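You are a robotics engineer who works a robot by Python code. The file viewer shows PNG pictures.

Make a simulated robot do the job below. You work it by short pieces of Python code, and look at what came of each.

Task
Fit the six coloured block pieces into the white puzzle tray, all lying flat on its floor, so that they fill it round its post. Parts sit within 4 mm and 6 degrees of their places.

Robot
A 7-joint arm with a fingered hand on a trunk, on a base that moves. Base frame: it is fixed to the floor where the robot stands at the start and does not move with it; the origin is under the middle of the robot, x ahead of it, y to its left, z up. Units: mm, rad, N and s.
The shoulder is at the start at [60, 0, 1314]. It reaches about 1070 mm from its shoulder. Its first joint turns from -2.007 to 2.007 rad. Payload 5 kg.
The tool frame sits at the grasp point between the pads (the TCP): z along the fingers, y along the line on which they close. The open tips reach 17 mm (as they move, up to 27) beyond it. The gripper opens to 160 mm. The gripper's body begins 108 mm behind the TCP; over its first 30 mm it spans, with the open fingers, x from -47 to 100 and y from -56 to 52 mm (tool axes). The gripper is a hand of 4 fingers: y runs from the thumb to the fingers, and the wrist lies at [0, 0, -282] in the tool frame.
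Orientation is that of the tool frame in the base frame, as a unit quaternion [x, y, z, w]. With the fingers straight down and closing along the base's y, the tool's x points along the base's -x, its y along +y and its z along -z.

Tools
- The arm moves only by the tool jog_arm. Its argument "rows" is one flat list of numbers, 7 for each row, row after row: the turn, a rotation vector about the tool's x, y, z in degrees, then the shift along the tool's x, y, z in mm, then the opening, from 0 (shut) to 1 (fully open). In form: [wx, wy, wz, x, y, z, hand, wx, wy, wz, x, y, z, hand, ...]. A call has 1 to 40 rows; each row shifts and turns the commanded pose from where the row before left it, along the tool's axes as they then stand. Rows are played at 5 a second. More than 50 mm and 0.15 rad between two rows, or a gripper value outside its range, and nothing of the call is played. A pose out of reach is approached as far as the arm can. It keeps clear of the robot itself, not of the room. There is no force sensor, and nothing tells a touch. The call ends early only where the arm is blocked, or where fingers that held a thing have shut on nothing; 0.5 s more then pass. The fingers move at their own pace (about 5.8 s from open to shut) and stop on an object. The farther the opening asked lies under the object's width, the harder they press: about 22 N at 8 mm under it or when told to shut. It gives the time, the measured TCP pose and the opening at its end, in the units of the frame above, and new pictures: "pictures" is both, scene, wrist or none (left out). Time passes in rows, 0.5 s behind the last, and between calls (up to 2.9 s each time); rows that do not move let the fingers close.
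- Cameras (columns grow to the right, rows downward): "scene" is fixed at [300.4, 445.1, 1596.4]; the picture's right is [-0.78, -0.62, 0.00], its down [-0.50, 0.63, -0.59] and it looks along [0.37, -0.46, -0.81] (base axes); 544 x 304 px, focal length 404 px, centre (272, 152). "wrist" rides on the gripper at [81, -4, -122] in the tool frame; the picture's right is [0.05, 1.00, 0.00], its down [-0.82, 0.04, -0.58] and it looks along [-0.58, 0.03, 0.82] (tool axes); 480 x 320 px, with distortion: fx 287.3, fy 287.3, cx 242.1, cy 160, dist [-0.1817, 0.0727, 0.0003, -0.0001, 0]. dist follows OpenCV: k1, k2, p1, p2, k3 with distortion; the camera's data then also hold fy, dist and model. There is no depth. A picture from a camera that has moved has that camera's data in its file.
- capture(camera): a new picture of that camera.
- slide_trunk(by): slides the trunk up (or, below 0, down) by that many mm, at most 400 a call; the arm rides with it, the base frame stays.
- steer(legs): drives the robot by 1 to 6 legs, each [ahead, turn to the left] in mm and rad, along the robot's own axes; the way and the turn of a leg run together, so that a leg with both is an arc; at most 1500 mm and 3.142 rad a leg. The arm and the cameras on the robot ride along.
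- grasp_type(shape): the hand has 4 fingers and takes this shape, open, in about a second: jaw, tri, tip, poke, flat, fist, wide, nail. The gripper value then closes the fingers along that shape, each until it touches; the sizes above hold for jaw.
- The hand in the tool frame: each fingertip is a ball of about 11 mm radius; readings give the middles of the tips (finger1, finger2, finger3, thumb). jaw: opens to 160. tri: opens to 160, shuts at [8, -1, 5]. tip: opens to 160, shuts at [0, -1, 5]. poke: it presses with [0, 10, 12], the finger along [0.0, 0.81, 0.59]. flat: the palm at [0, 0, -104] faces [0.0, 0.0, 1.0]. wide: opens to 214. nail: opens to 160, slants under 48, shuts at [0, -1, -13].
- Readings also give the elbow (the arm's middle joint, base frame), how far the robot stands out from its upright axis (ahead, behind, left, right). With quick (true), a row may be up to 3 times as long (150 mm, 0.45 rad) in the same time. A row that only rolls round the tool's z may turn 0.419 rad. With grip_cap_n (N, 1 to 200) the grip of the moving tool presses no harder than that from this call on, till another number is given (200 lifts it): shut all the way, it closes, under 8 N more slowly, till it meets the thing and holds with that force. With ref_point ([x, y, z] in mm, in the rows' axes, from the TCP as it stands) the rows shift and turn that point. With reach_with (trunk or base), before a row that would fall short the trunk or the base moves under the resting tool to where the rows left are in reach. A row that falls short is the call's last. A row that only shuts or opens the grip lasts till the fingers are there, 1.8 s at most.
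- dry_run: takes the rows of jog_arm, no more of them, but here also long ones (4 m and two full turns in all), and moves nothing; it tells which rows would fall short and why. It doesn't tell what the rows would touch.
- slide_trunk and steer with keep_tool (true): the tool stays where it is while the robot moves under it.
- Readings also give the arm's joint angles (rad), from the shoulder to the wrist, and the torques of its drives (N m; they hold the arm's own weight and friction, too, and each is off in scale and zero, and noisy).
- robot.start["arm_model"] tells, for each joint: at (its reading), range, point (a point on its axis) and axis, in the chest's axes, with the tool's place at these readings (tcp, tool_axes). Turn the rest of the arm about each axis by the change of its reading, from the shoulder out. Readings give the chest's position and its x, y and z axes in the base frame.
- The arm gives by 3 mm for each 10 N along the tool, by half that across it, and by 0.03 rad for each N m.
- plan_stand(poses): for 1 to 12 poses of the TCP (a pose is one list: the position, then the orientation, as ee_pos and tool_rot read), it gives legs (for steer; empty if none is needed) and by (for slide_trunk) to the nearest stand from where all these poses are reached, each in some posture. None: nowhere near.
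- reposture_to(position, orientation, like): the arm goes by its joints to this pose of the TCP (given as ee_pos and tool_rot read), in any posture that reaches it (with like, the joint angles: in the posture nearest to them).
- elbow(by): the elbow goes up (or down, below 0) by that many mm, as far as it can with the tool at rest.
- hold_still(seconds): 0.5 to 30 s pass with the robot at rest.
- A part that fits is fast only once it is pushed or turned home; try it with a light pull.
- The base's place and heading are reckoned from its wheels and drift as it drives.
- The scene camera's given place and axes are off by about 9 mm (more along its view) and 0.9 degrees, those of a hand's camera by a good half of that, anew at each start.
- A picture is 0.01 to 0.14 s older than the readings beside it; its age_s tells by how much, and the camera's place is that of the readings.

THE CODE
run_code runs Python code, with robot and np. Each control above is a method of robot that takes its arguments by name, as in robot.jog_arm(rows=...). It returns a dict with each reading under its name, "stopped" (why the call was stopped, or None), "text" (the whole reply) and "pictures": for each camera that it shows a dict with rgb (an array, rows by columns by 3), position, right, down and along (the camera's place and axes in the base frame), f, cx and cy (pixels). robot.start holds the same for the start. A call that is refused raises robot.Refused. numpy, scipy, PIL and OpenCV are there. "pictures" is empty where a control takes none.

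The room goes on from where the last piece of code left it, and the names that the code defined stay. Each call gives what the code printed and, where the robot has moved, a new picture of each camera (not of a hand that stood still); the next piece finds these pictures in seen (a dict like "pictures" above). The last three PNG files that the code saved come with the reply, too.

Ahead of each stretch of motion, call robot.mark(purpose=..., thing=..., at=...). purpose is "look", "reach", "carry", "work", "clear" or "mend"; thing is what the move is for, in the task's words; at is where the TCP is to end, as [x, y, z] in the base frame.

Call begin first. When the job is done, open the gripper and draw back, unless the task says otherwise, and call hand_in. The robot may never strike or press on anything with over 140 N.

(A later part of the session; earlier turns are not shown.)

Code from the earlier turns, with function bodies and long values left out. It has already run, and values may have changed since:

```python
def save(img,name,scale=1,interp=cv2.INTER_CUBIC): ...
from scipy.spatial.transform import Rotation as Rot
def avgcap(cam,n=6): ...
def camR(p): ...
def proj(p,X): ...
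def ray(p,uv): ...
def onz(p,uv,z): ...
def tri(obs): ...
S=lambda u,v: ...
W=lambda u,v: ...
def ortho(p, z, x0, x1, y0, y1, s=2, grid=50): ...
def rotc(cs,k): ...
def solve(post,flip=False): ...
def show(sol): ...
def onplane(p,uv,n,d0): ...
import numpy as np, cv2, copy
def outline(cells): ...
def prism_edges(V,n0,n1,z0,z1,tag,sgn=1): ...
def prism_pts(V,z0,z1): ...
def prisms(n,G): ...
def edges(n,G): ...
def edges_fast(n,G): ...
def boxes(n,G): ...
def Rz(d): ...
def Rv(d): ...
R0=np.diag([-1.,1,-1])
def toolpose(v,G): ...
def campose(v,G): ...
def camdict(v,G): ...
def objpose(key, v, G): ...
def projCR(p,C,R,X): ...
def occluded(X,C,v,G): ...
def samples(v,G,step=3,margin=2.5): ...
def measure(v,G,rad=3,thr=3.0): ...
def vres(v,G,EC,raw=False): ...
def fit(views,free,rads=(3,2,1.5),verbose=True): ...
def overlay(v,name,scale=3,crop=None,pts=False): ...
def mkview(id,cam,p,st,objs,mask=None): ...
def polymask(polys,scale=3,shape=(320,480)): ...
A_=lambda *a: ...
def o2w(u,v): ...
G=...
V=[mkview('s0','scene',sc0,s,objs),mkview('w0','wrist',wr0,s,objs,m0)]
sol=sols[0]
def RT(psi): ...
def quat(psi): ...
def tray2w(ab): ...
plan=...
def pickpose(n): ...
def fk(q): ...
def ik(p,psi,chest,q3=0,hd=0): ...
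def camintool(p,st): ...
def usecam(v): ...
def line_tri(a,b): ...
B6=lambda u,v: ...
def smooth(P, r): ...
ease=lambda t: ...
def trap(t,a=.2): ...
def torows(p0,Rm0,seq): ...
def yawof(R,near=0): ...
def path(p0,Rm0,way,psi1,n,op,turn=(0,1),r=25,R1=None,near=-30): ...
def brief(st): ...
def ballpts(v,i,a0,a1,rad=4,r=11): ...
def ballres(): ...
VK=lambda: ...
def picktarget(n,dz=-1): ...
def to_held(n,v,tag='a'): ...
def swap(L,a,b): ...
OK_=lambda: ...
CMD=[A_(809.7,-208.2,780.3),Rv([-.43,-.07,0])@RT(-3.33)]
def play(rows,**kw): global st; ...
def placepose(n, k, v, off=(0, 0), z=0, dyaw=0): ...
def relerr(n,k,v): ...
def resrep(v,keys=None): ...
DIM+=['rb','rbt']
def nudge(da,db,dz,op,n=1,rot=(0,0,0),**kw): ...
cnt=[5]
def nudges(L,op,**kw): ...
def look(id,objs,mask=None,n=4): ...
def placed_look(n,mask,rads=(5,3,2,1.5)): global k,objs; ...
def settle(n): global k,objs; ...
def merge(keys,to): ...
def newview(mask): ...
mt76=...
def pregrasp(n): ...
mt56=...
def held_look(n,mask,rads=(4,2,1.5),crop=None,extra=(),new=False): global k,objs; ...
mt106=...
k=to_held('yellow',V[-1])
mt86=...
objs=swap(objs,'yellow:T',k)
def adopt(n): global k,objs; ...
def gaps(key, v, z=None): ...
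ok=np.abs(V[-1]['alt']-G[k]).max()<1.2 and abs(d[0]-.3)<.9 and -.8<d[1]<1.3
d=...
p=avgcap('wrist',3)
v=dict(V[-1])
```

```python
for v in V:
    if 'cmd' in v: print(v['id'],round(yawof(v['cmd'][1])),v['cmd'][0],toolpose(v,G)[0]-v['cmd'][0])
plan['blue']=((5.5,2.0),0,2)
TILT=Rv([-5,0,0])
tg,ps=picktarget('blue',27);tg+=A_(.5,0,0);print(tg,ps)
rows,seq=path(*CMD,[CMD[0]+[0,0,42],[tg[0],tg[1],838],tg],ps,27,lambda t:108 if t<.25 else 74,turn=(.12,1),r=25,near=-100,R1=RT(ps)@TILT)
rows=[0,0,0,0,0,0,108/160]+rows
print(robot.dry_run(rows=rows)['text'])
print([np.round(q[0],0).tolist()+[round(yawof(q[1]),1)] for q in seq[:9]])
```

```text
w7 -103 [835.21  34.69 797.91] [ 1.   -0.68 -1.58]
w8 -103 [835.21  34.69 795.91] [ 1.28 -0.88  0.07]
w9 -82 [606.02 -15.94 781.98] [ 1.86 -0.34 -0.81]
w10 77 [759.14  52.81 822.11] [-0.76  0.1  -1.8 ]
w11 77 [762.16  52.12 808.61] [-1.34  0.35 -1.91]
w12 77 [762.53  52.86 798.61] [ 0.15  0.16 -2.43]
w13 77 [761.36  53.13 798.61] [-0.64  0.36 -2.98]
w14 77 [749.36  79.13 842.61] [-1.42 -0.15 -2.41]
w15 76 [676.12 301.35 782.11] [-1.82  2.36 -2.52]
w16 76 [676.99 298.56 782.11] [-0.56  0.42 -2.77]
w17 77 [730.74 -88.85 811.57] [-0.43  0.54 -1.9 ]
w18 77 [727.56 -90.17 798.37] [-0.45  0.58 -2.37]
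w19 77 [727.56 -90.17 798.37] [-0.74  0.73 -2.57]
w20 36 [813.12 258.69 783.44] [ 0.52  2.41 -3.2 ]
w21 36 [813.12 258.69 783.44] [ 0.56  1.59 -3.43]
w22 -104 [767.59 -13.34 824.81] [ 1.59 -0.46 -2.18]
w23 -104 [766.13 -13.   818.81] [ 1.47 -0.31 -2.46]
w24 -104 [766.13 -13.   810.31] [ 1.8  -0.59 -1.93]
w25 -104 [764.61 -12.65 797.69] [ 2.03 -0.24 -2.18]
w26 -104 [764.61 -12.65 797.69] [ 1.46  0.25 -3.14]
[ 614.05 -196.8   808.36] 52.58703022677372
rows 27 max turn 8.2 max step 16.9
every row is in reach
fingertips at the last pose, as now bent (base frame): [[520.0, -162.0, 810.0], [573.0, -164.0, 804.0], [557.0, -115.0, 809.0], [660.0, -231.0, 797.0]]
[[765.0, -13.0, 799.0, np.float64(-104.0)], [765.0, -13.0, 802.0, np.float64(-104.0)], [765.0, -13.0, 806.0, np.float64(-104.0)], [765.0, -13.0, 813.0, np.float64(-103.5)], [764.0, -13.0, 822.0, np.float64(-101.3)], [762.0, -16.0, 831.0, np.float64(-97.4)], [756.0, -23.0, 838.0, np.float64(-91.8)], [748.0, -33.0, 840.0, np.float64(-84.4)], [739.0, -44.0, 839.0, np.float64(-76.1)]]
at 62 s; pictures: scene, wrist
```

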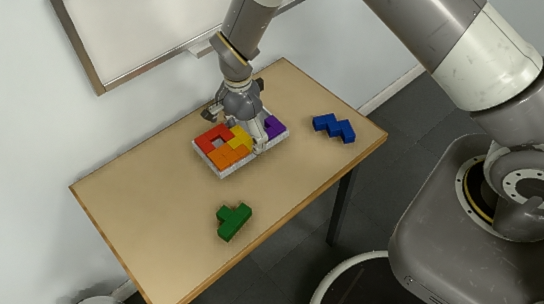

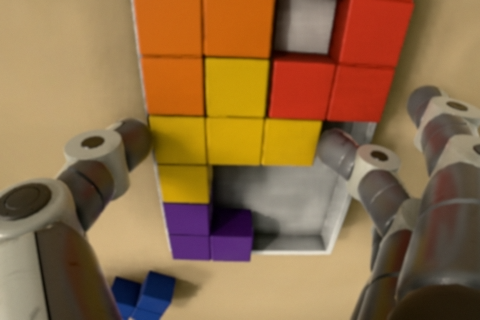

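```python
robot.mark(purpose='reach',thing='blue block piece',at=[float(tg[0]),float(tg[1]),780.])
play(rows)
v=newview(mt76);pregrasp('blue');overlay(v,'w.png')
```

```text
{'stopped': None, 'time_s': 68.7, 'ee_pos': [614.6, -195.7, 806.1], 'opening': 73.4, 'fingertips': [[30.1, 124.8, -15.0], [0.6, 46.5, 7.5], [-29.0, 125.0, -15.1], [-0.2, -50.6, 3.8]], 'joint angles': [0.867, 0.808, 0.461, 2.047, -0.819, 0.611, -2.571], 'joint torques': [-1.64, -24.59, 4.26, -5.49, 0.04, 0.35, -0.29], 'chest position': [160.6, -0.2, 1184.5]}
CMD [ 614.05 -196.8   808.36] [ 3.04  3.97 52.48]
wrist noise 4.4197887742122175
tcp by cam [ 614.11 -196.25  807.55] [ 4.96 -0.17 52.73] fk [ 614.99 -195.85  807.27] [ 4.87 -0.16 52.87]
blue:T [ 602.57 -188.36  -37.4 ] +- [0.23 0.23 0.09]
h [28.57] +- [0.1]
zt [752.81] +- [0.42]
wc [-0.62 -0.14 -1.49  0.17  0.24 -0.02] +- [0.15 0.16 0.39 0.03 0.04 0.05]
g [0.35] +- [0.02]
v_w27 [-1.19 -0.19 -0.22 -0.08  0.06  0.04] +- [0.25 0.27 0.2  0.06 0.07 0.05]
  w26 wrist {'tra': (188, 0.19), 'yel': (68, 0.3), 'pur': (60, 0.14), 'red': (103, 0.17), 'blu': (35, 0.14)}
  w27 wrist {'tra': (147, 0.61), 'yel': (21, 0.43), 'gre': (6, 0.14), 'pur': (48, 0.16), 'blu': (224, 0.16)}
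in hand [ -0.43   8.64 -54.88   0.     0.   -90.23] pinch centre in tray cells [5.34 2.02] top over TCP -26.31041349255022
at 69 s; pictures: scene, wrist, w.png
```

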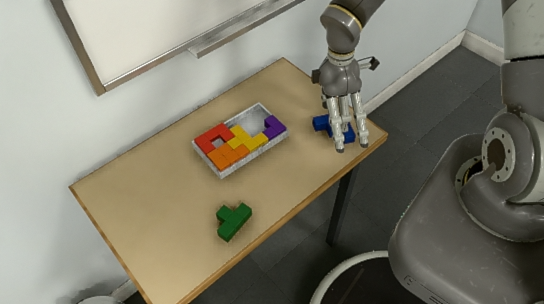

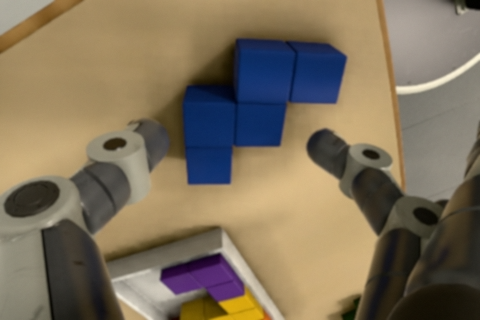

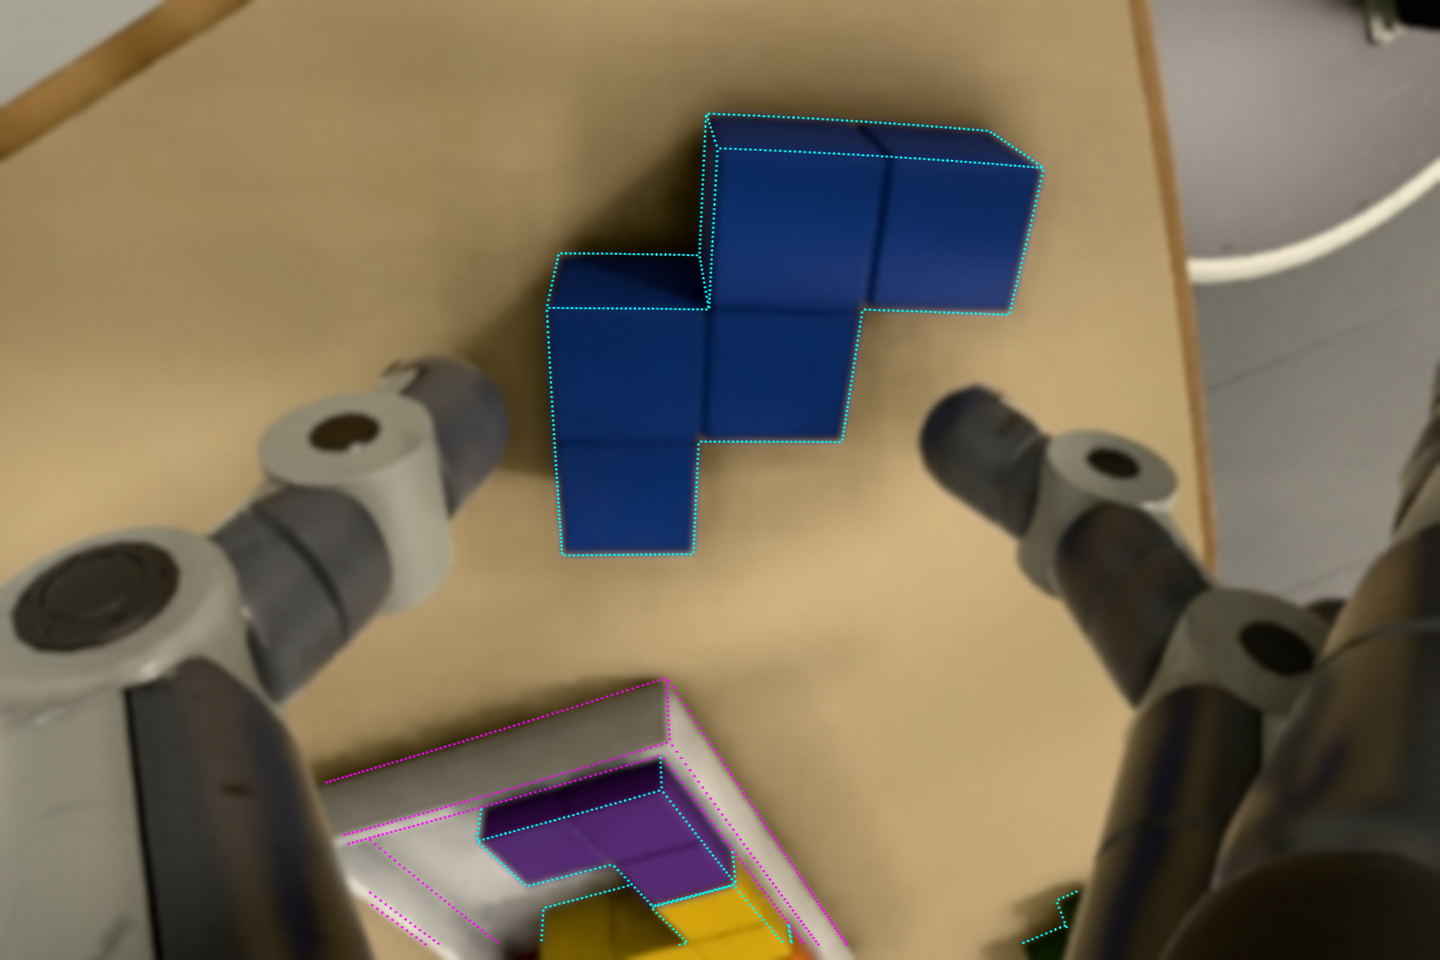

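```python
def to_held(n,v,tag='a'):
    p,R=objpose(n+':T',v,G);tp,tR=toolpose(v,G);M=(tR@R0).T;Q=M@R
    z=Q[:,2];ax=np.cross([0,0,1],z);w=np.degrees(ax/max(np.linalg.norm(ax),1e-9)*np.arccos(np.clip(z[2],-1,1)));Y=Rv(w).T@Q
    k=n+':H:'+tag;G[k]=np.r_[M@(p-tp),w[:2],np.degrees(np.arctan2(Y[1,0],Y[0,0]))];return k
plan['blue']=((5.5,1.98),0,2)
tg,ps=picktarget('blue',-2.3);d=tg-toolpose(V[-1],G)[0];print(d)
seq=[(CMD[0]+d*A_(ease(min(1,t*2)),ease(min(1,t*2)),ease(t)),CMD[1],74) for t in np.linspace(0,1,6)[1:]]
play(torows(*CMD,seq)+[0,0,0,0,0,0,51/160],grip_cap_n=12)
v=newview(mt56);G['v_'+v['id']][:3]=G['v_'+V[-2]['id']][:3]
k=to_held('blue',v);print(G[k]);objs=swap(objs,'blue:T',k);v['objs']=list(objs)
fit([v],[k,'v_'+v['id']],(6,3,1.5));overlay(v,'w.png')
tp,tR=placepose('blue',k,v,off=(.3,0),z=G['fl'][0]+G['h'][0]+10);print(tp,np.degrees(Rot.from_matrix(tR@R0).as_euler('xyz')))
```

```text
[ -0.24  -1.08 -27.67]
{'stopped': None, 'time_s': 71.5, 'ee_pos': [613.9, -197.4, 778.2], 'opening': 55.1, 'fingertips': [[29.9, 112.5, -5.3], [0.0, 37.2, 6.0], [-30.0, 111.7, -5.3], [-0.3, -40.3, 3.5]], 'joint angles': [0.836, 0.869, 0.417, 2.025, -0.843, 0.56, -2.529], 'joint torques': [-1.36, -25.37, 4.25, -5.58, 0.02, 0.28, -0.29], 'chest position': [160.5, -0.1, 1184.5]}
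CMD [ 613.81 -197.88  780.69] [ 3.04  3.97 52.48]
wrist noise 6.095509496323141
tcp by cam [ 614.15 -196.6   778.28] [ 4.95 -0.27 52.72] fk [ 613.88 -197.52  778.78] [ 4.93 -0.1  52.74]
[  0.89  11.35 -26.47  -4.92   0.2  -90.15]
blue:H:a [  0.98  11.57 -26.64  -4.87  -0.42 -90.27] +- [0.09 0.14 0.1  0.4  0.3  0.16]
v_w28 [-0.64 -0.47 -0.25 -0.03  0.03  0.01] +- [0.43 0.48 0.4  0.1  0.1  0.09]
  w28 wrist {'tra': (105, 0.9), 'pur': (32, 0.61), 'blu': (257, 0.2)}
[774.85 -89.55 823.78] [  4.87   0.42 -12.83]
at 71 s; pictures: scene, wrist, w.png
```

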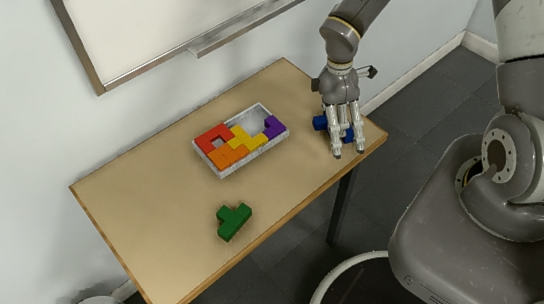

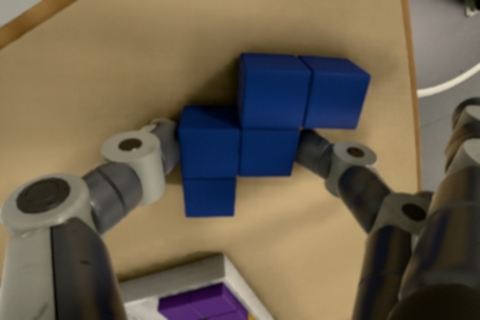

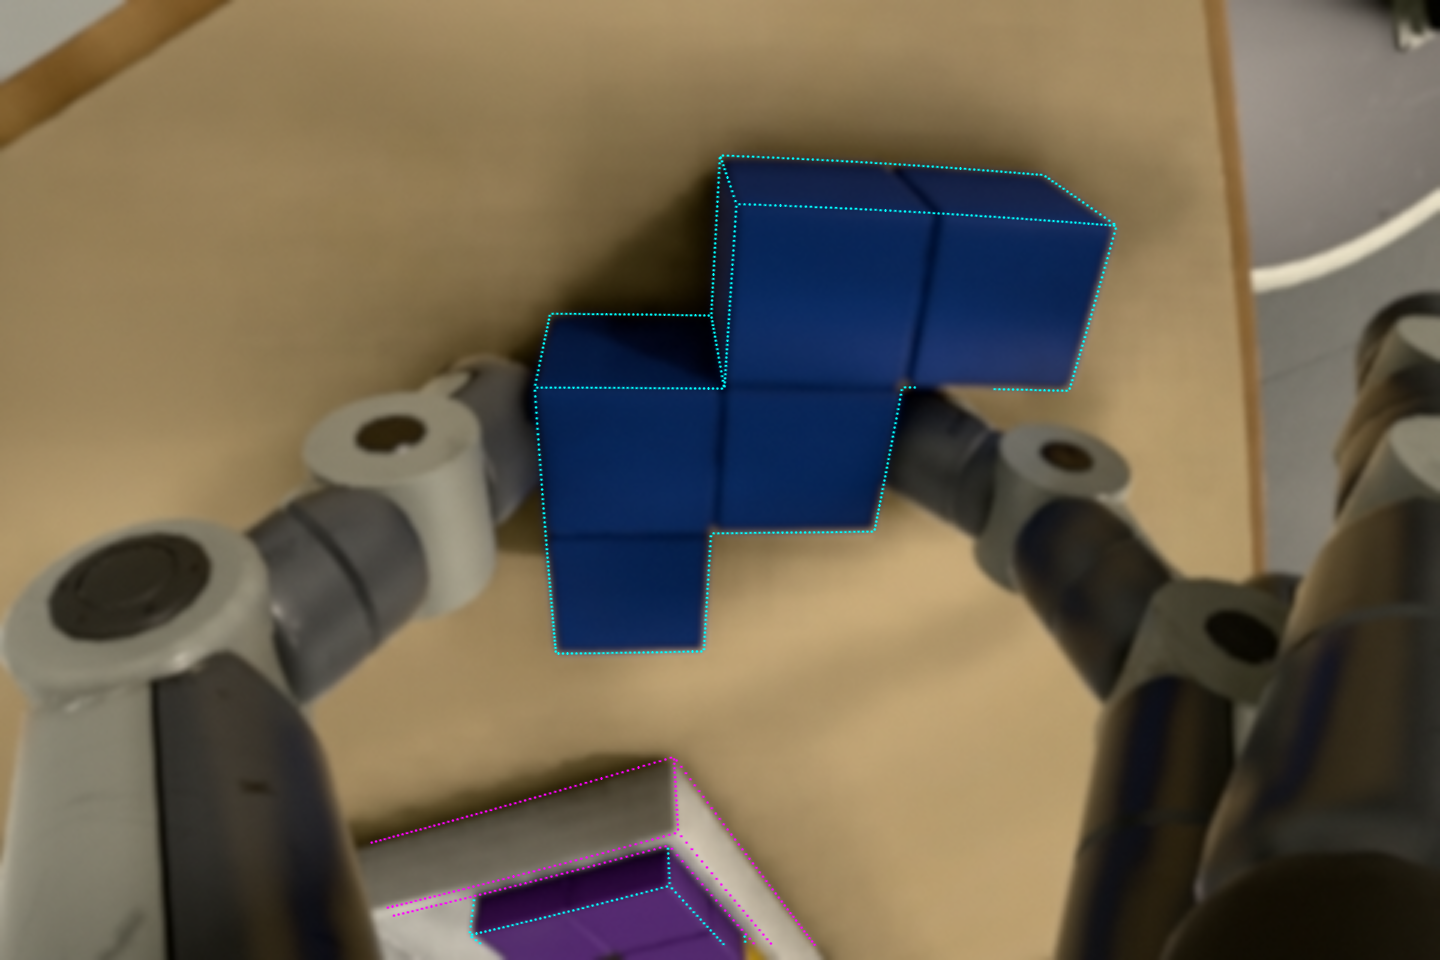

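```python
for v in V[-2:]: v['skip']=['tray:T','purple:F','yellow:F']
rows,seq=path(*CMD,[CMD[0]+[0,0,60],[tp[0],tp[1],843],tp],yawof(tR),17,51,turn=(.18,.9),r=30,near=50,R1=tR)
print(robot.dry_run(rows=rows)['text'])
robot.mark(purpose='carry',thing='blue block piece',at=[float(tp[0]),float(tp[1]),797.])
play(rows)
held_look('blue',mt56,(7,4,2,1.5));gaps(k,V[-1])
```

```text
rows 17 max turn 6.7 max step 23.4
every row is in reach
fingertips at the last pose, as now bent (base frame): [[771.0, 27.0, 836.0], [783.0, -53.0, 819.0], [829.0, 13.0, 836.0], [766.0, -128.0, 814.0]]
{'stopped': None, 'time_s': 75.2, 'ee_pos': [774.4, -90.3, 821.2], 'opening': 54.8, 'fingertips': [[29.8, 103.1, 1.5], [0.0, 37.2, 6.0], [-29.5, 96.5, 3.8], [-0.3, -40.3, 3.5]], 'joint angles': [0.426, 0.871, 0.297, 1.723, -0.428, 0.686, -1.552], 'joint torques': [-2.18, -28.63, 3.3, -8.94, -0.06, 0.13, -0.31], 'chest position': [160.4, -0.2, 1184.5]}
CMD [774.85 -89.55 823.78] [  4.84  -0.67 -12.82]
wrist noise 2.285350234459269
tcp by cam [774.96 -90.51 821.66] [  5.01   0.18 -12.68] fk [774.88 -89.88 822.34] [  4.99   0.29 -12.66]
blue:H:w29 [  0.75  11.48 -26.42  -5.08  -0.57 -90.4 ] +- [0.11 0.14 0.13 0.41 0.27 0.18]
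v_w29 [ 1.22  1.46 -0.77  0.08 -0.03 -0.02] +- [0.1  0.1  0.24 0.09 0.09 0.07]
  w29 wrist {'tra': (50, 0.17), 'yel': (16, 0.33), 'ora': (3, 0.06), 'pur': (74, 0.22), 'red': (7, 0.31), 'blu': (244, 0.25)}
change in hand [-0.24 -0.09  0.22 -0.22 -0.15 -0.14]
blue in tray: da,db,z [-0.7   0.72 42.85] rot [ 0.31  0.01 -0.03]
with the old grip, residual 0.39
blue in tray: da,db,z [-0.81  0.95 42.63] rot [0.16 0.23 0.11]
tcp [775.97 -88.77 820.96]
+a [('purple', 2.18), ('wall', 2.04)]
+b [('wall', 0.21)]
-a [('yellow', -0.62)]
-b [('yellow', 1.31), ('purple', 2.22), ('purple', 2.35)]
at 75 s; pictures: scene, wrist, w.png
```

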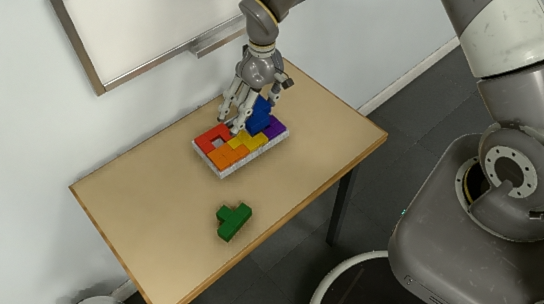

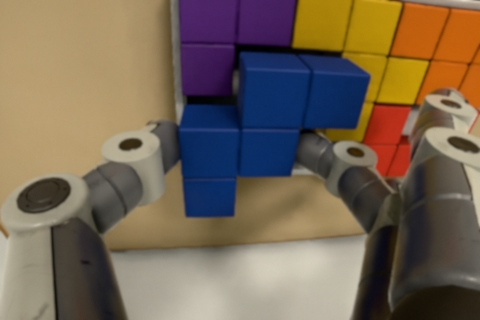

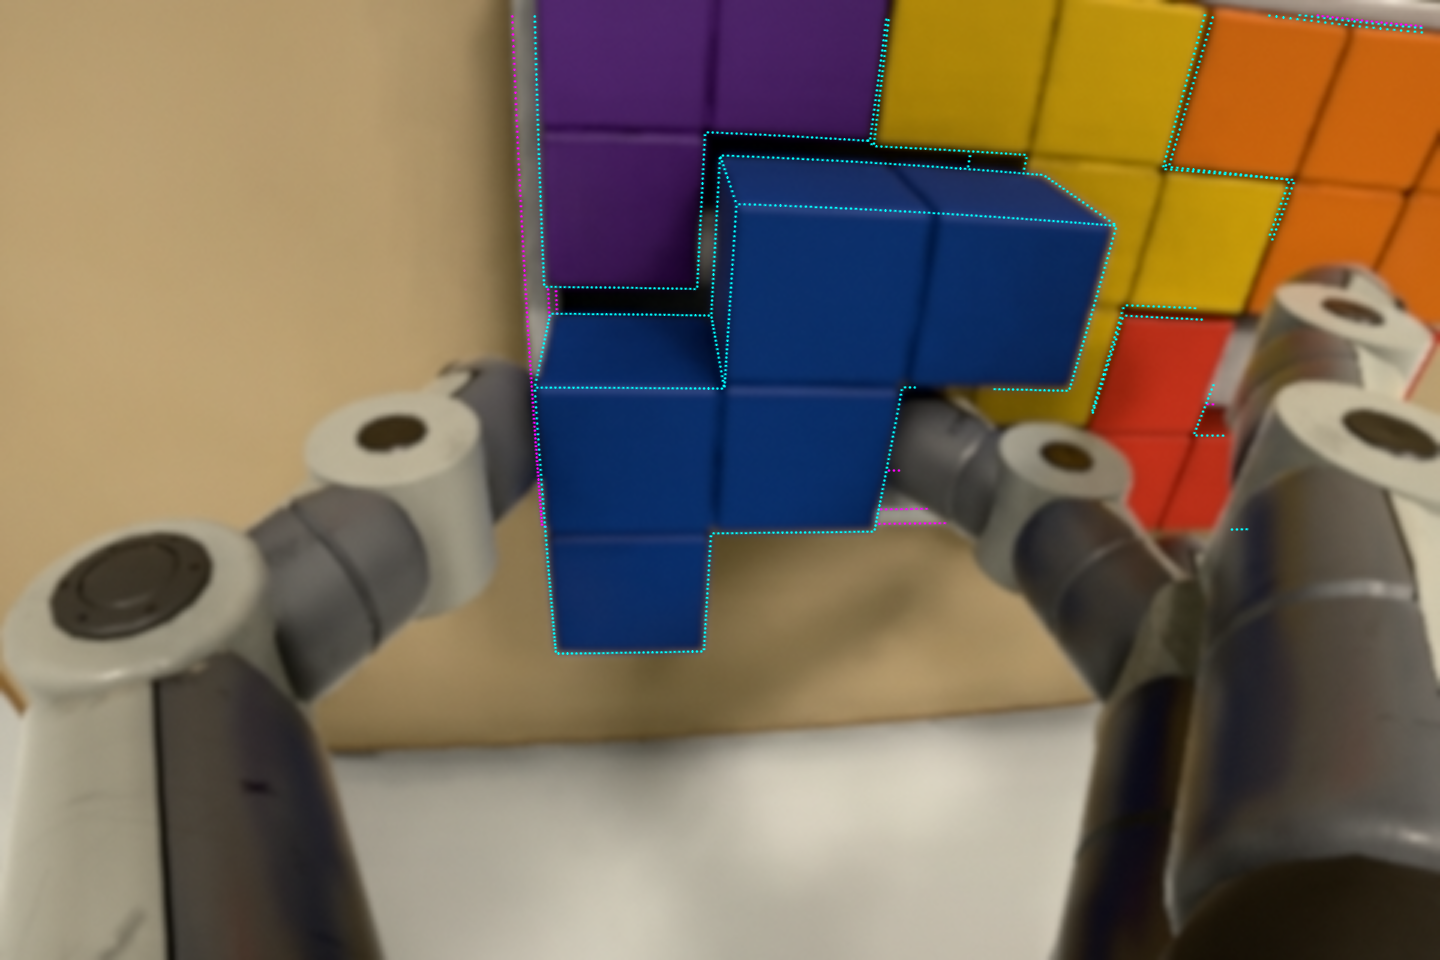

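```python
fit(V,OK_()+DIM+VK(),(2,1.5),verbose=['g','e','h','fl','tray:T',k,'orange:F','red:F','purple:F','yellow:F','v_w29'])
relerr('blue',k,V[-1]);gaps(k,V[-1]);resrep(V[-1],['tray','yellow','purple'])
nudges([(.8,-.3,-2.5),(.5,-.2,-2.5)],51)
held_look('blue',mt56,crop=(150,0,440,230));gaps(k,V[-1])
```

```text
tray:T [ 777.71  -14.38 -103.12] +- [0.15 0.15 0.05]
red:F [-59.85  45.66 270.23] +- [0.07 0.05 0.05]
orange:F [-59.79 -45.43 180.02] +- [0.08 0.09 0.11]
purple:F [ 90.45 -45.55  -0.  ] +- [0.1  0.08 0.13]
yellow:F [  0.3  -15.46 270.93] +- [0.12 0.1  0.18]
blue:H:a [  0.91  11.57 -26.61  -4.99  -0.53 -90.38] +- [0.15 0.15 0.4  0.29 0.21 0.13]
h [28.58] +- [0.1]
g [0.39] +- [0.02]
e [0.9] +- [0.06]
fl [6.8] +- [0.11]
v_w29 [ 1.1   1.4  -0.6   0.05 -0.02 -0.02] +- [0.21 0.2  0.28 0.09 0.09 0.07]
  w28 wrist {'blu': (256, 0.17)}
  w29 wrist {'tra': (50, 0.17), 'yel': (16, 0.2), 'ora': (3, 0.07), 'pur': (74, 0.12), 'red': (8, 0.34), 'blu': (244, 0.27)}
blue in tray: da,db,z [-0.82  0.81 42.83] rot [0.27 0.07 0.  ]
+a [('purple', 2.24), ('wall', 2.11)]
+b [('wall', 0.48)]
-a [('yellow', -0.57)]
-b [('yellow', 1.35), ('purple', 2.23), ('purple', 2.23)]
tray:T [(3, 'outtop', 35, -0.12), (6, 'outtop', 7, -0.16), (15, 'intop', 2, -0.06), (18, 'intop', 5, 0.41), (30, 'posttop', 1, -0.39)]
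yellow:F [(21, 'ptop', 14, -0.01), (24, 'ptop', 1, 0.59), (25, 'pbot', 1, 0.41)]
purple:F [(3, 'ptop', 28, 0.14), (6, 'ptop', 15, -0.05), (9, 'ptop', 15, 0.08), (12, 'ptop', 16, 0.08)]
{'stopped': None, 'time_s': 75.9, 'ee_pos': [772.9, -90.6, 816.7], 'opening': 54.8, 'fingertips': [[29.8, 103.1, 1.5], [0.0, 37.2, 6.0], [-29.5, 96.5, 3.8], [-0.3, -40.3, 3.5]], 'joint angles': [0.426, 0.88, 0.295, 1.723, -0.429, 0.677, -1.548], 'joint torques': [-1.79, -30.03, 3.25, -8.43, -0.06, -0.01, -0.23], 'chest position': [160.6, -0.1, 1184.5]}
CMD [774.07 -90.7  818.78] [  4.84  -0.67 -12.82]
wrist noise 1.3543786345837894
tcp by cam [774.76 -89.49 818.26] [  5.02   0.18 -12.74] fk [773.83 -90.25 817.11] [  4.98   0.37 -12.7 ]
blue:H:w30 [  0.99  11.66 -26.68  -4.9   -0.88 -90.44] +- [0.15 0.15 0.15 0.43 0.3  0.19]
v_w30 [ 1.14  0.94 -0.7   0.01 -0.01  0.01] +- [0.14 0.11 0.26 0.09 0.09 0.07]
  w30 wrist {'tra': (53, 0.17), 'yel': (1, 0.21), 'ora': (1, 0.05), 'pur': (66, 0.12), 'red': (4, 0.11), 'blu': (194, 0.17)}
change in hand [ 0.08  0.09 -0.06  0.09 -0.34 -0.06]
blue in tray: da,db,z [-0.36  0.09 38.29] rot [ 0.55  0.12 -0.08]
with the old grip, residual 0.26
blue in tray: da,db,z [-0.27  0.01 38.34] rot [ 0.21  0.03 -0.01]
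tcp [774.97 -89.17 816.65]
+a [('purple', 1.69), ('wall', 1.55)]
+b [('wall', 1.28)]
-a [('yellow', -0.03)]
-b [('yellow', 0.56), ('purple', 1.43), ('purple', 1.43)]
at 76 s; pictures: scene, wrist, w.png
```

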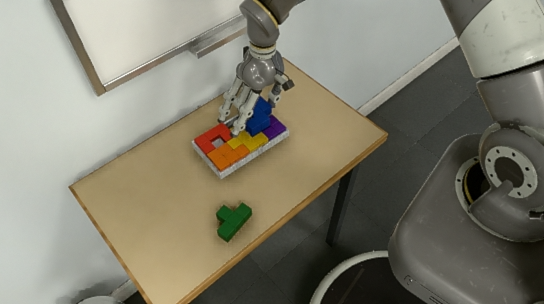

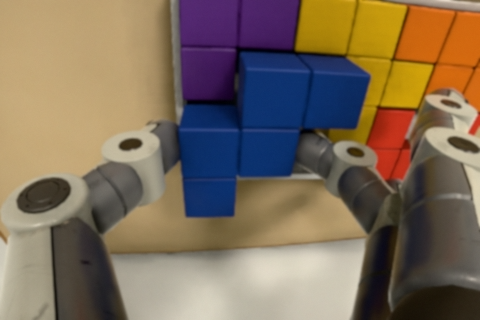

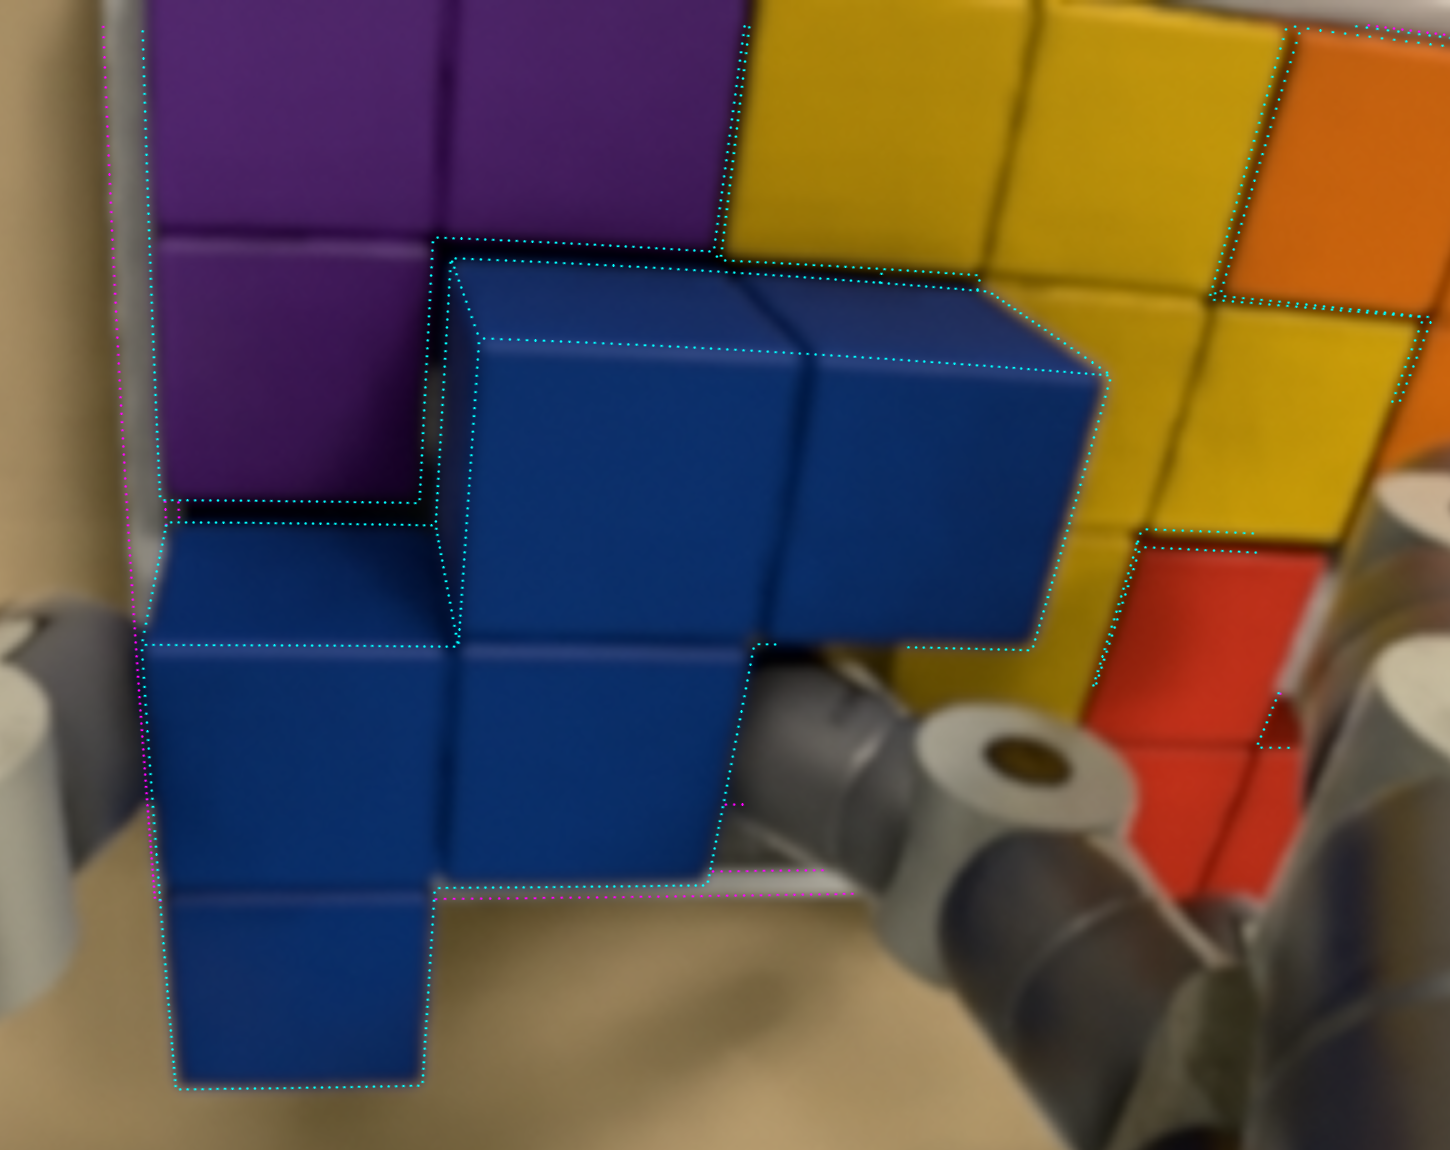

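```python
nudges([(1.0,.3,-1),(0,0,-2.5),(0,0,-3),(0,0,-2.5)],51)
d,w=held_look('blue',mt56,crop=(150,0,440,230));gaps(k,V[-1])
```

```text
{'stopped': None, 'time_s': 77.0, 'ee_pos': [774.3, -90.8, 805.7], 'opening': 54.8, 'fingertips': [[29.8, 103.1, 1.5], [0.0, 37.2, 6.0], [-29.5, 96.5, 3.8], [-0.3, -40.3, 3.5]], 'joint angles': [0.426, 0.899, 0.29, 1.716, -0.429, 0.661, -1.545], 'joint torques': [-1.5, -29.84, 2.99, -8.56, 0.02, 0.0, -0.28], 'chest position': [160.6, -0.1, 1184.5]}
CMD [774.13 -91.74 809.78] [  4.84  -0.67 -12.82]
wrist noise 1.814116423484239
tcp by cam [773.9  -91.59 807.49] [  4.99   0.16 -12.7 ] fk [774.27 -92.55 807.86] [  5.     0.27 -12.76]
blue:H:w31 [  1.17  11.91 -26.55  -4.06  -1.07 -90.1 ] +- [0.18 0.16 0.18 0.45 0.32 0.21]
v_w31 [ 1.39  0.82  0.44 -0.01  0.    0.03] +- [0.21 0.14 0.39 0.09 0.09 0.08]
  w31 wrist {'tra': (79, 0.16), 'yel': (3, 0.23), 'pur': (59, 0.14), 'blu': (160, 0.22)}
change in hand [ 0.26  0.34  0.07  0.93 -0.53  0.29]
blue in tray: da,db,z [ 0.89  1.23 29.24] rot [0.8  0.94 0.27]
with the old grip, residual 0.28
blue in tray: da,db,z [ 1.22  0.97 29.14] rot [0.28 0.   0.01]
tcp [775.54 -90.83 807.46]
+a [('purple', 0.19), ('wall', 0.06)]
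+b [('wall', 0.31)]
-a [('yellow', 1.49)]
-b [('yellow', 1.51), ('purple', 2.39), ('purple', 2.39)]
at 77 s; pictures: scene, wrist, w.png
```

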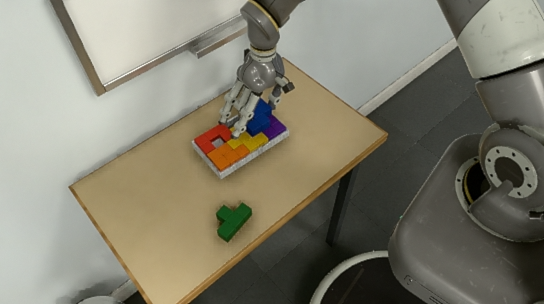

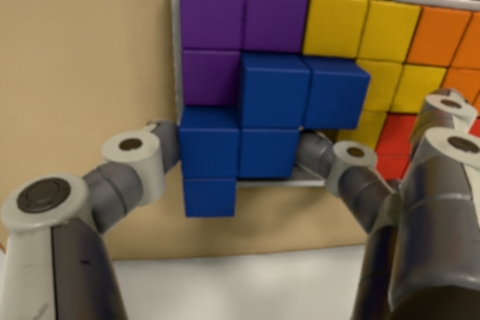

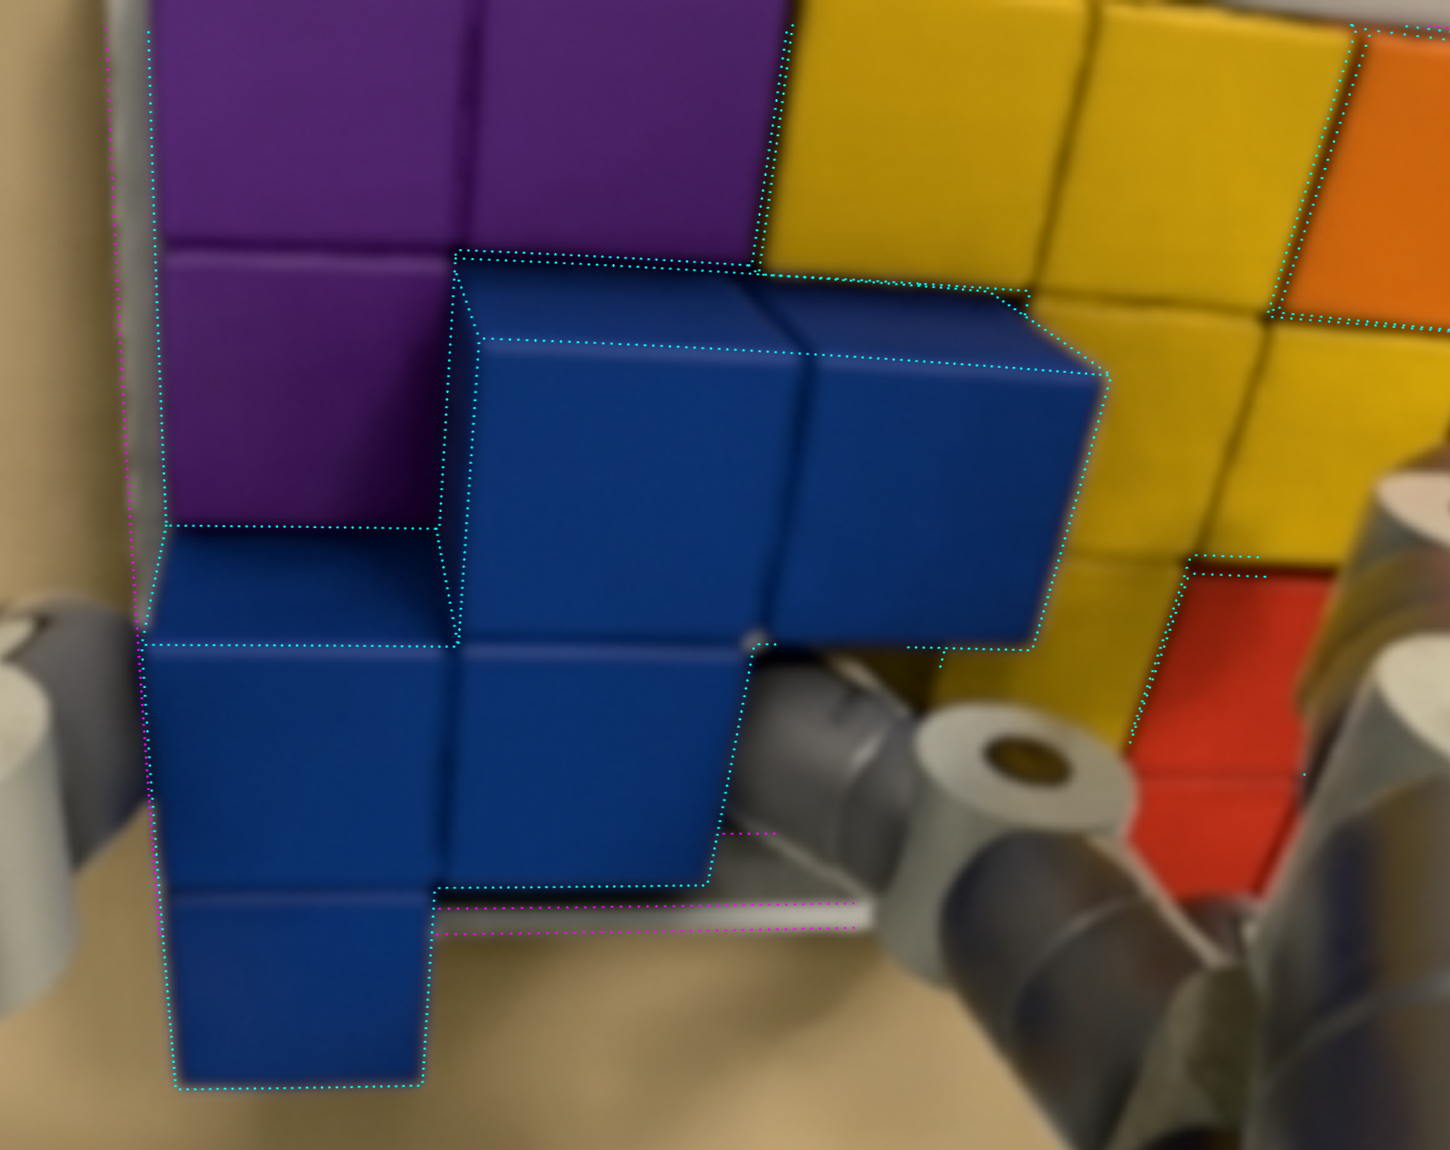

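```python
nudges([(-.9,-1.0,-3)],51)
d,w=held_look('blue',mt56,crop=(150,0,440,230));gaps(k,V[-1])
ok=d[0]<.95 and d[1]<.7;print('ok',ok)
if ok:
    dz=18.6-d[2];da=1.1-d[0];db=-.8-d[1]
    nudges([(0,0,dz*.35),(0,0,dz*.35),(da*.5,db*.5,dz*.2),(da*.5,db*.5,dz*.1)],51)
    d,w=held_look('blue',mt56,crop=(150,0,440,230));gaps(k,V[-1])
```

```text
{'stopped': None, 'time_s': 77.7, 'ee_pos': [772.6, -90.9, 805.1], 'opening': 54.8, 'fingertips': [[29.8, 103.1, 1.5], [0.0, 37.2, 6.0], [-29.5, 96.5, 3.8], [-0.3, -40.3, 3.5]], 'joint angles': [0.424, 0.901, 0.29, 1.721, -0.429, 0.653, -1.539], 'joint torques': [-1.86, -28.9, 2.88, -7.87, -0.05, 0.29, -0.33], 'chest position': [160.5, -0.1, 1184.5]}
CMD [773.36 -90.64 806.78] [  4.84  -0.67 -12.82]
wrist noise 2.46204788007651
tcp by cam [772.41 -90.75 805.69] [  5.02   0.16 -12.71] fk [772.8  -90.52 805.69] [  5.04   0.27 -12.73]
blue:H:w32 [  1.46  11.96 -26.42  -3.81  -1.41 -90.09] +- [0.21 0.18 0.19 0.48 0.39 0.21]
v_w32 [ 1.75  0.61 -1.48 -0.    0.08 -0.03] +- [0.11 0.09 0.26 0.09 0.09 0.07]
  w32 wrist {'tra': (77, 0.21), 'yel': (21, 0.22), 'pur': (77, 0.26), 'blu': (169, 0.28)}
change in hand [ 0.54  0.39  0.2   1.18 -0.88  0.29]
blue in tray: da,db,z [ 0.42  0.18 25.92] rot [1.07 1.2  0.21]
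with the old grip, residual 0.35
blue in tray: da,db,z [ 0.79 -0.37 25.7 ] rot [ 0.2   0.02 -0.04]
tcp [774.36 -90.11 804.01]
+a [('purple', 0.64), ('wall', 0.46)]
+b [('wall', 1.67)]
-a [('yellow', 0.99)]
-b [('yellow', 0.19), ('purple', 1.04), ('purple', 1.02)]
ok True
{'stopped': None, 'time_s': 78.8, 'ee_pos': [772.4, -91.2, 796.1], 'opening': 54.8, 'fingertips': [[29.8, 103.1, 1.5], [0.0, 37.2, 6.0], [-29.5, 96.5, 3.8], [-0.3, -40.3, 3.5]], 'joint angles': [0.421, 0.92, 0.284, 1.716, -0.429, 0.639, -1.534], 'joint torques': [-0.29, -29.01, 3.3, -7.68, -0.09, 0.28, -0.33], 'chest position': [160.6, -0.0, 1184.5]}
CMD [772.87 -90.84 799.68] [  4.84  -0.67 -12.82]
wrist noise 4.417350164510134
tcp by cam [773.03 -91.6  797.47] [  4.98   0.24 -12.72] fk [771.6  -90.99 795.8 ] [  5.01   0.42 -12.77]
blue:H:w33 [  1.22  11.93 -26.6   -4.29  -1.04 -90.37] +- [0.21 0.19 0.17 0.5  0.34 0.21]
v_w33 [ 2.13  1.08 -1.1  -0.03  0.07 -0.01] +- [0.11 0.08 0.23 0.09 0.09 0.07]
  w33 wrist {'tra': (83, 0.21), 'yel': (23, 0.42), 'pur': (71, 0.2), 'blu': (143, 0.17)}
change in hand [ 0.3   0.36  0.01  0.71 -0.5   0.01]
blue in tray: da,db,z [ 0.49  0.04 17.07] rot [ 0.64  0.69 -0.05]
with the old grip, residual 0.26
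blue in tray: da,db,z [ 0.85 -0.26 17.03] rot [ 0.14 -0.02 -0.04]
tcp [774.48 -90.18 795.35]
+a [('purple', 0.59), ('wall', 0.4)]
+b [('wall', 1.56)]
-a [('yellow', 1.05)]
-b [('yellow', 0.3), ('purple', 1.15), ('purple', 1.13)]
at 79 s; pictures: scene, wrist, w.png
```

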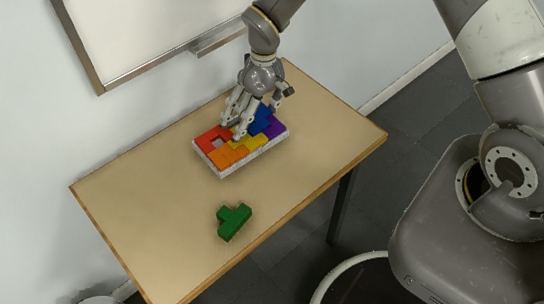

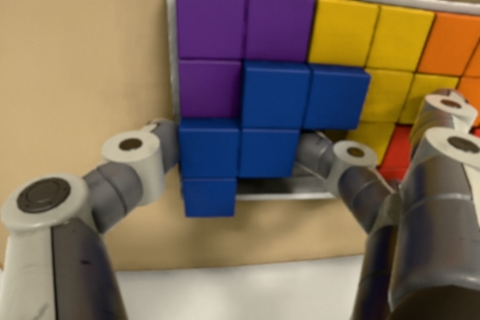

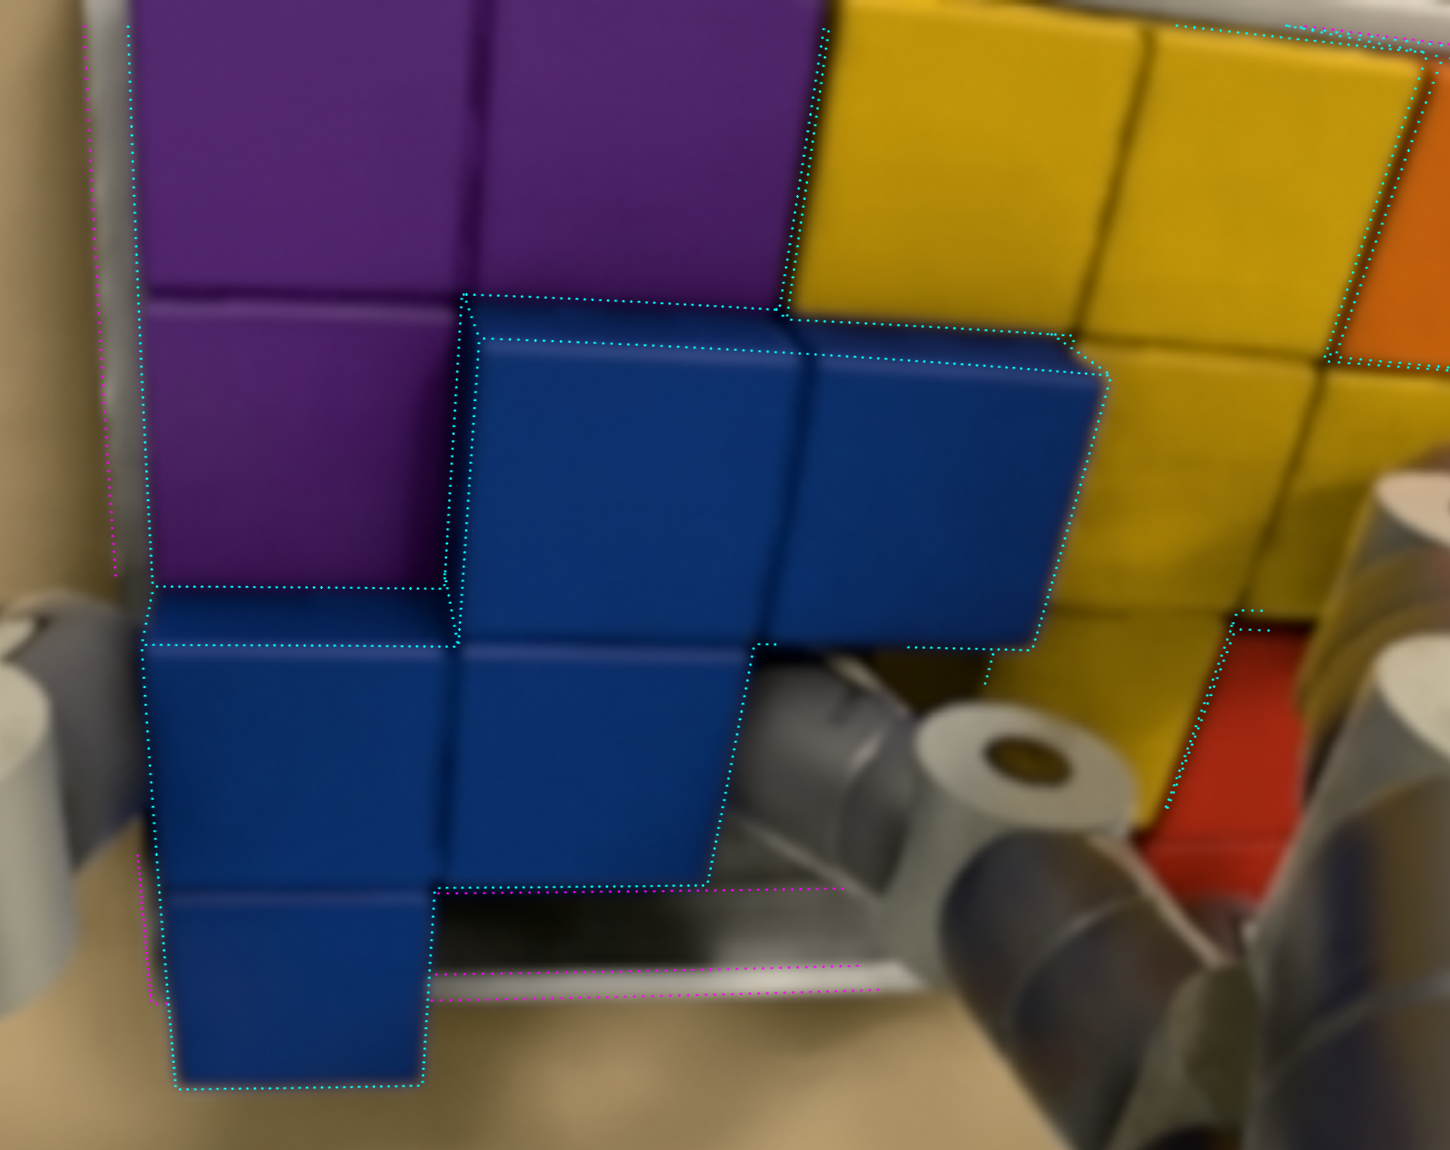

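```python
robot.mark(purpose='clear',thing='blue block piece',at=[774,-90,796])
play([0,0,0,0,0,0,65/160])
def placed_look(n,mask,rads=(4,3,2,1.5)):
    global k,objs
    cnt[0]+=1;id='w%d'%cnt[0];oa,ob,kk,_=sol[n][1];c=G['c'][0];prev=V[-1]
    k2=n+':F';G[k2]=A_((oa-3)*c,(ob-1.5)*c,90*kk);objs=swap(objs,k,k2);k=k2
    v=look(id,objs,mask);G['v_'+id][:3]=G['v_'+prev['id']][:3];fit([v],[k,'v_'+id],rads);relerr(n,k,v);resrep(v,[n]);overlay(v,'w.png')
placed_look('blue',mt56|mt76)
```

```text
{'stopped': None, 'time_s': 80.1, 'ee_pos': [771.9, -91.5, 796.2], 'opening': 64.3, 'fingertips': [[30.5, 120.5, -12.0], [0.3, 41.6, 6.3], [-29.5, 121.0, -12.3], [-0.8, -45.3, 3.7]], 'joint angles': [0.422, 0.918, 0.284, 1.716, -0.429, 0.639, -1.536], 'joint torques': [-1.68, -28.9, 3.43, -8.43, -0.03, 0.08, -0.25], 'chest position': [160.5, -0.1, 1184.5]}
CMD [772.87 -90.84 799.68] [  4.84  -0.67 -12.82]
wrist noise 6.857305274799771
tcp by cam [772.59 -91.95 797.54] [  4.98   0.26 -12.69] fk [772.15 -92.02 796.94] [  4.99   0.29 -12.72]
blue:F [60.02 15.82 -0.01] +- [0.1  0.1  0.16]
v_w34 [ 0.73  1.52 -0.76 -0.03  0.03  0.02] +- [0.11 0.08 0.19 0.09 0.09 0.07]
  w34 wrist {'tra': (96, 0.26), 'yel': (9, 0.52), 'pur': (71, 0.15), 'blu': (129, 0.17)}
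blue in tray: da,db,z [0.14 0.85 6.8 ] rot [ 0.    0.   -0.01]
blue:F [(0, 'ptop', 18, -0.65), (6, 'ptop', 18, -0.51), (9, 'ptop', 26, 0.08), (12, 'ptop', 14, 0.08), (15, 'ptop', 11, 0.03), (18, 'ptop', 15, -0.12), (21, 'ptop', 14, 0.0), (24, 'ptop', 13, -0.01)]
at 80 s; pictures: scene, wrist, w.png
```

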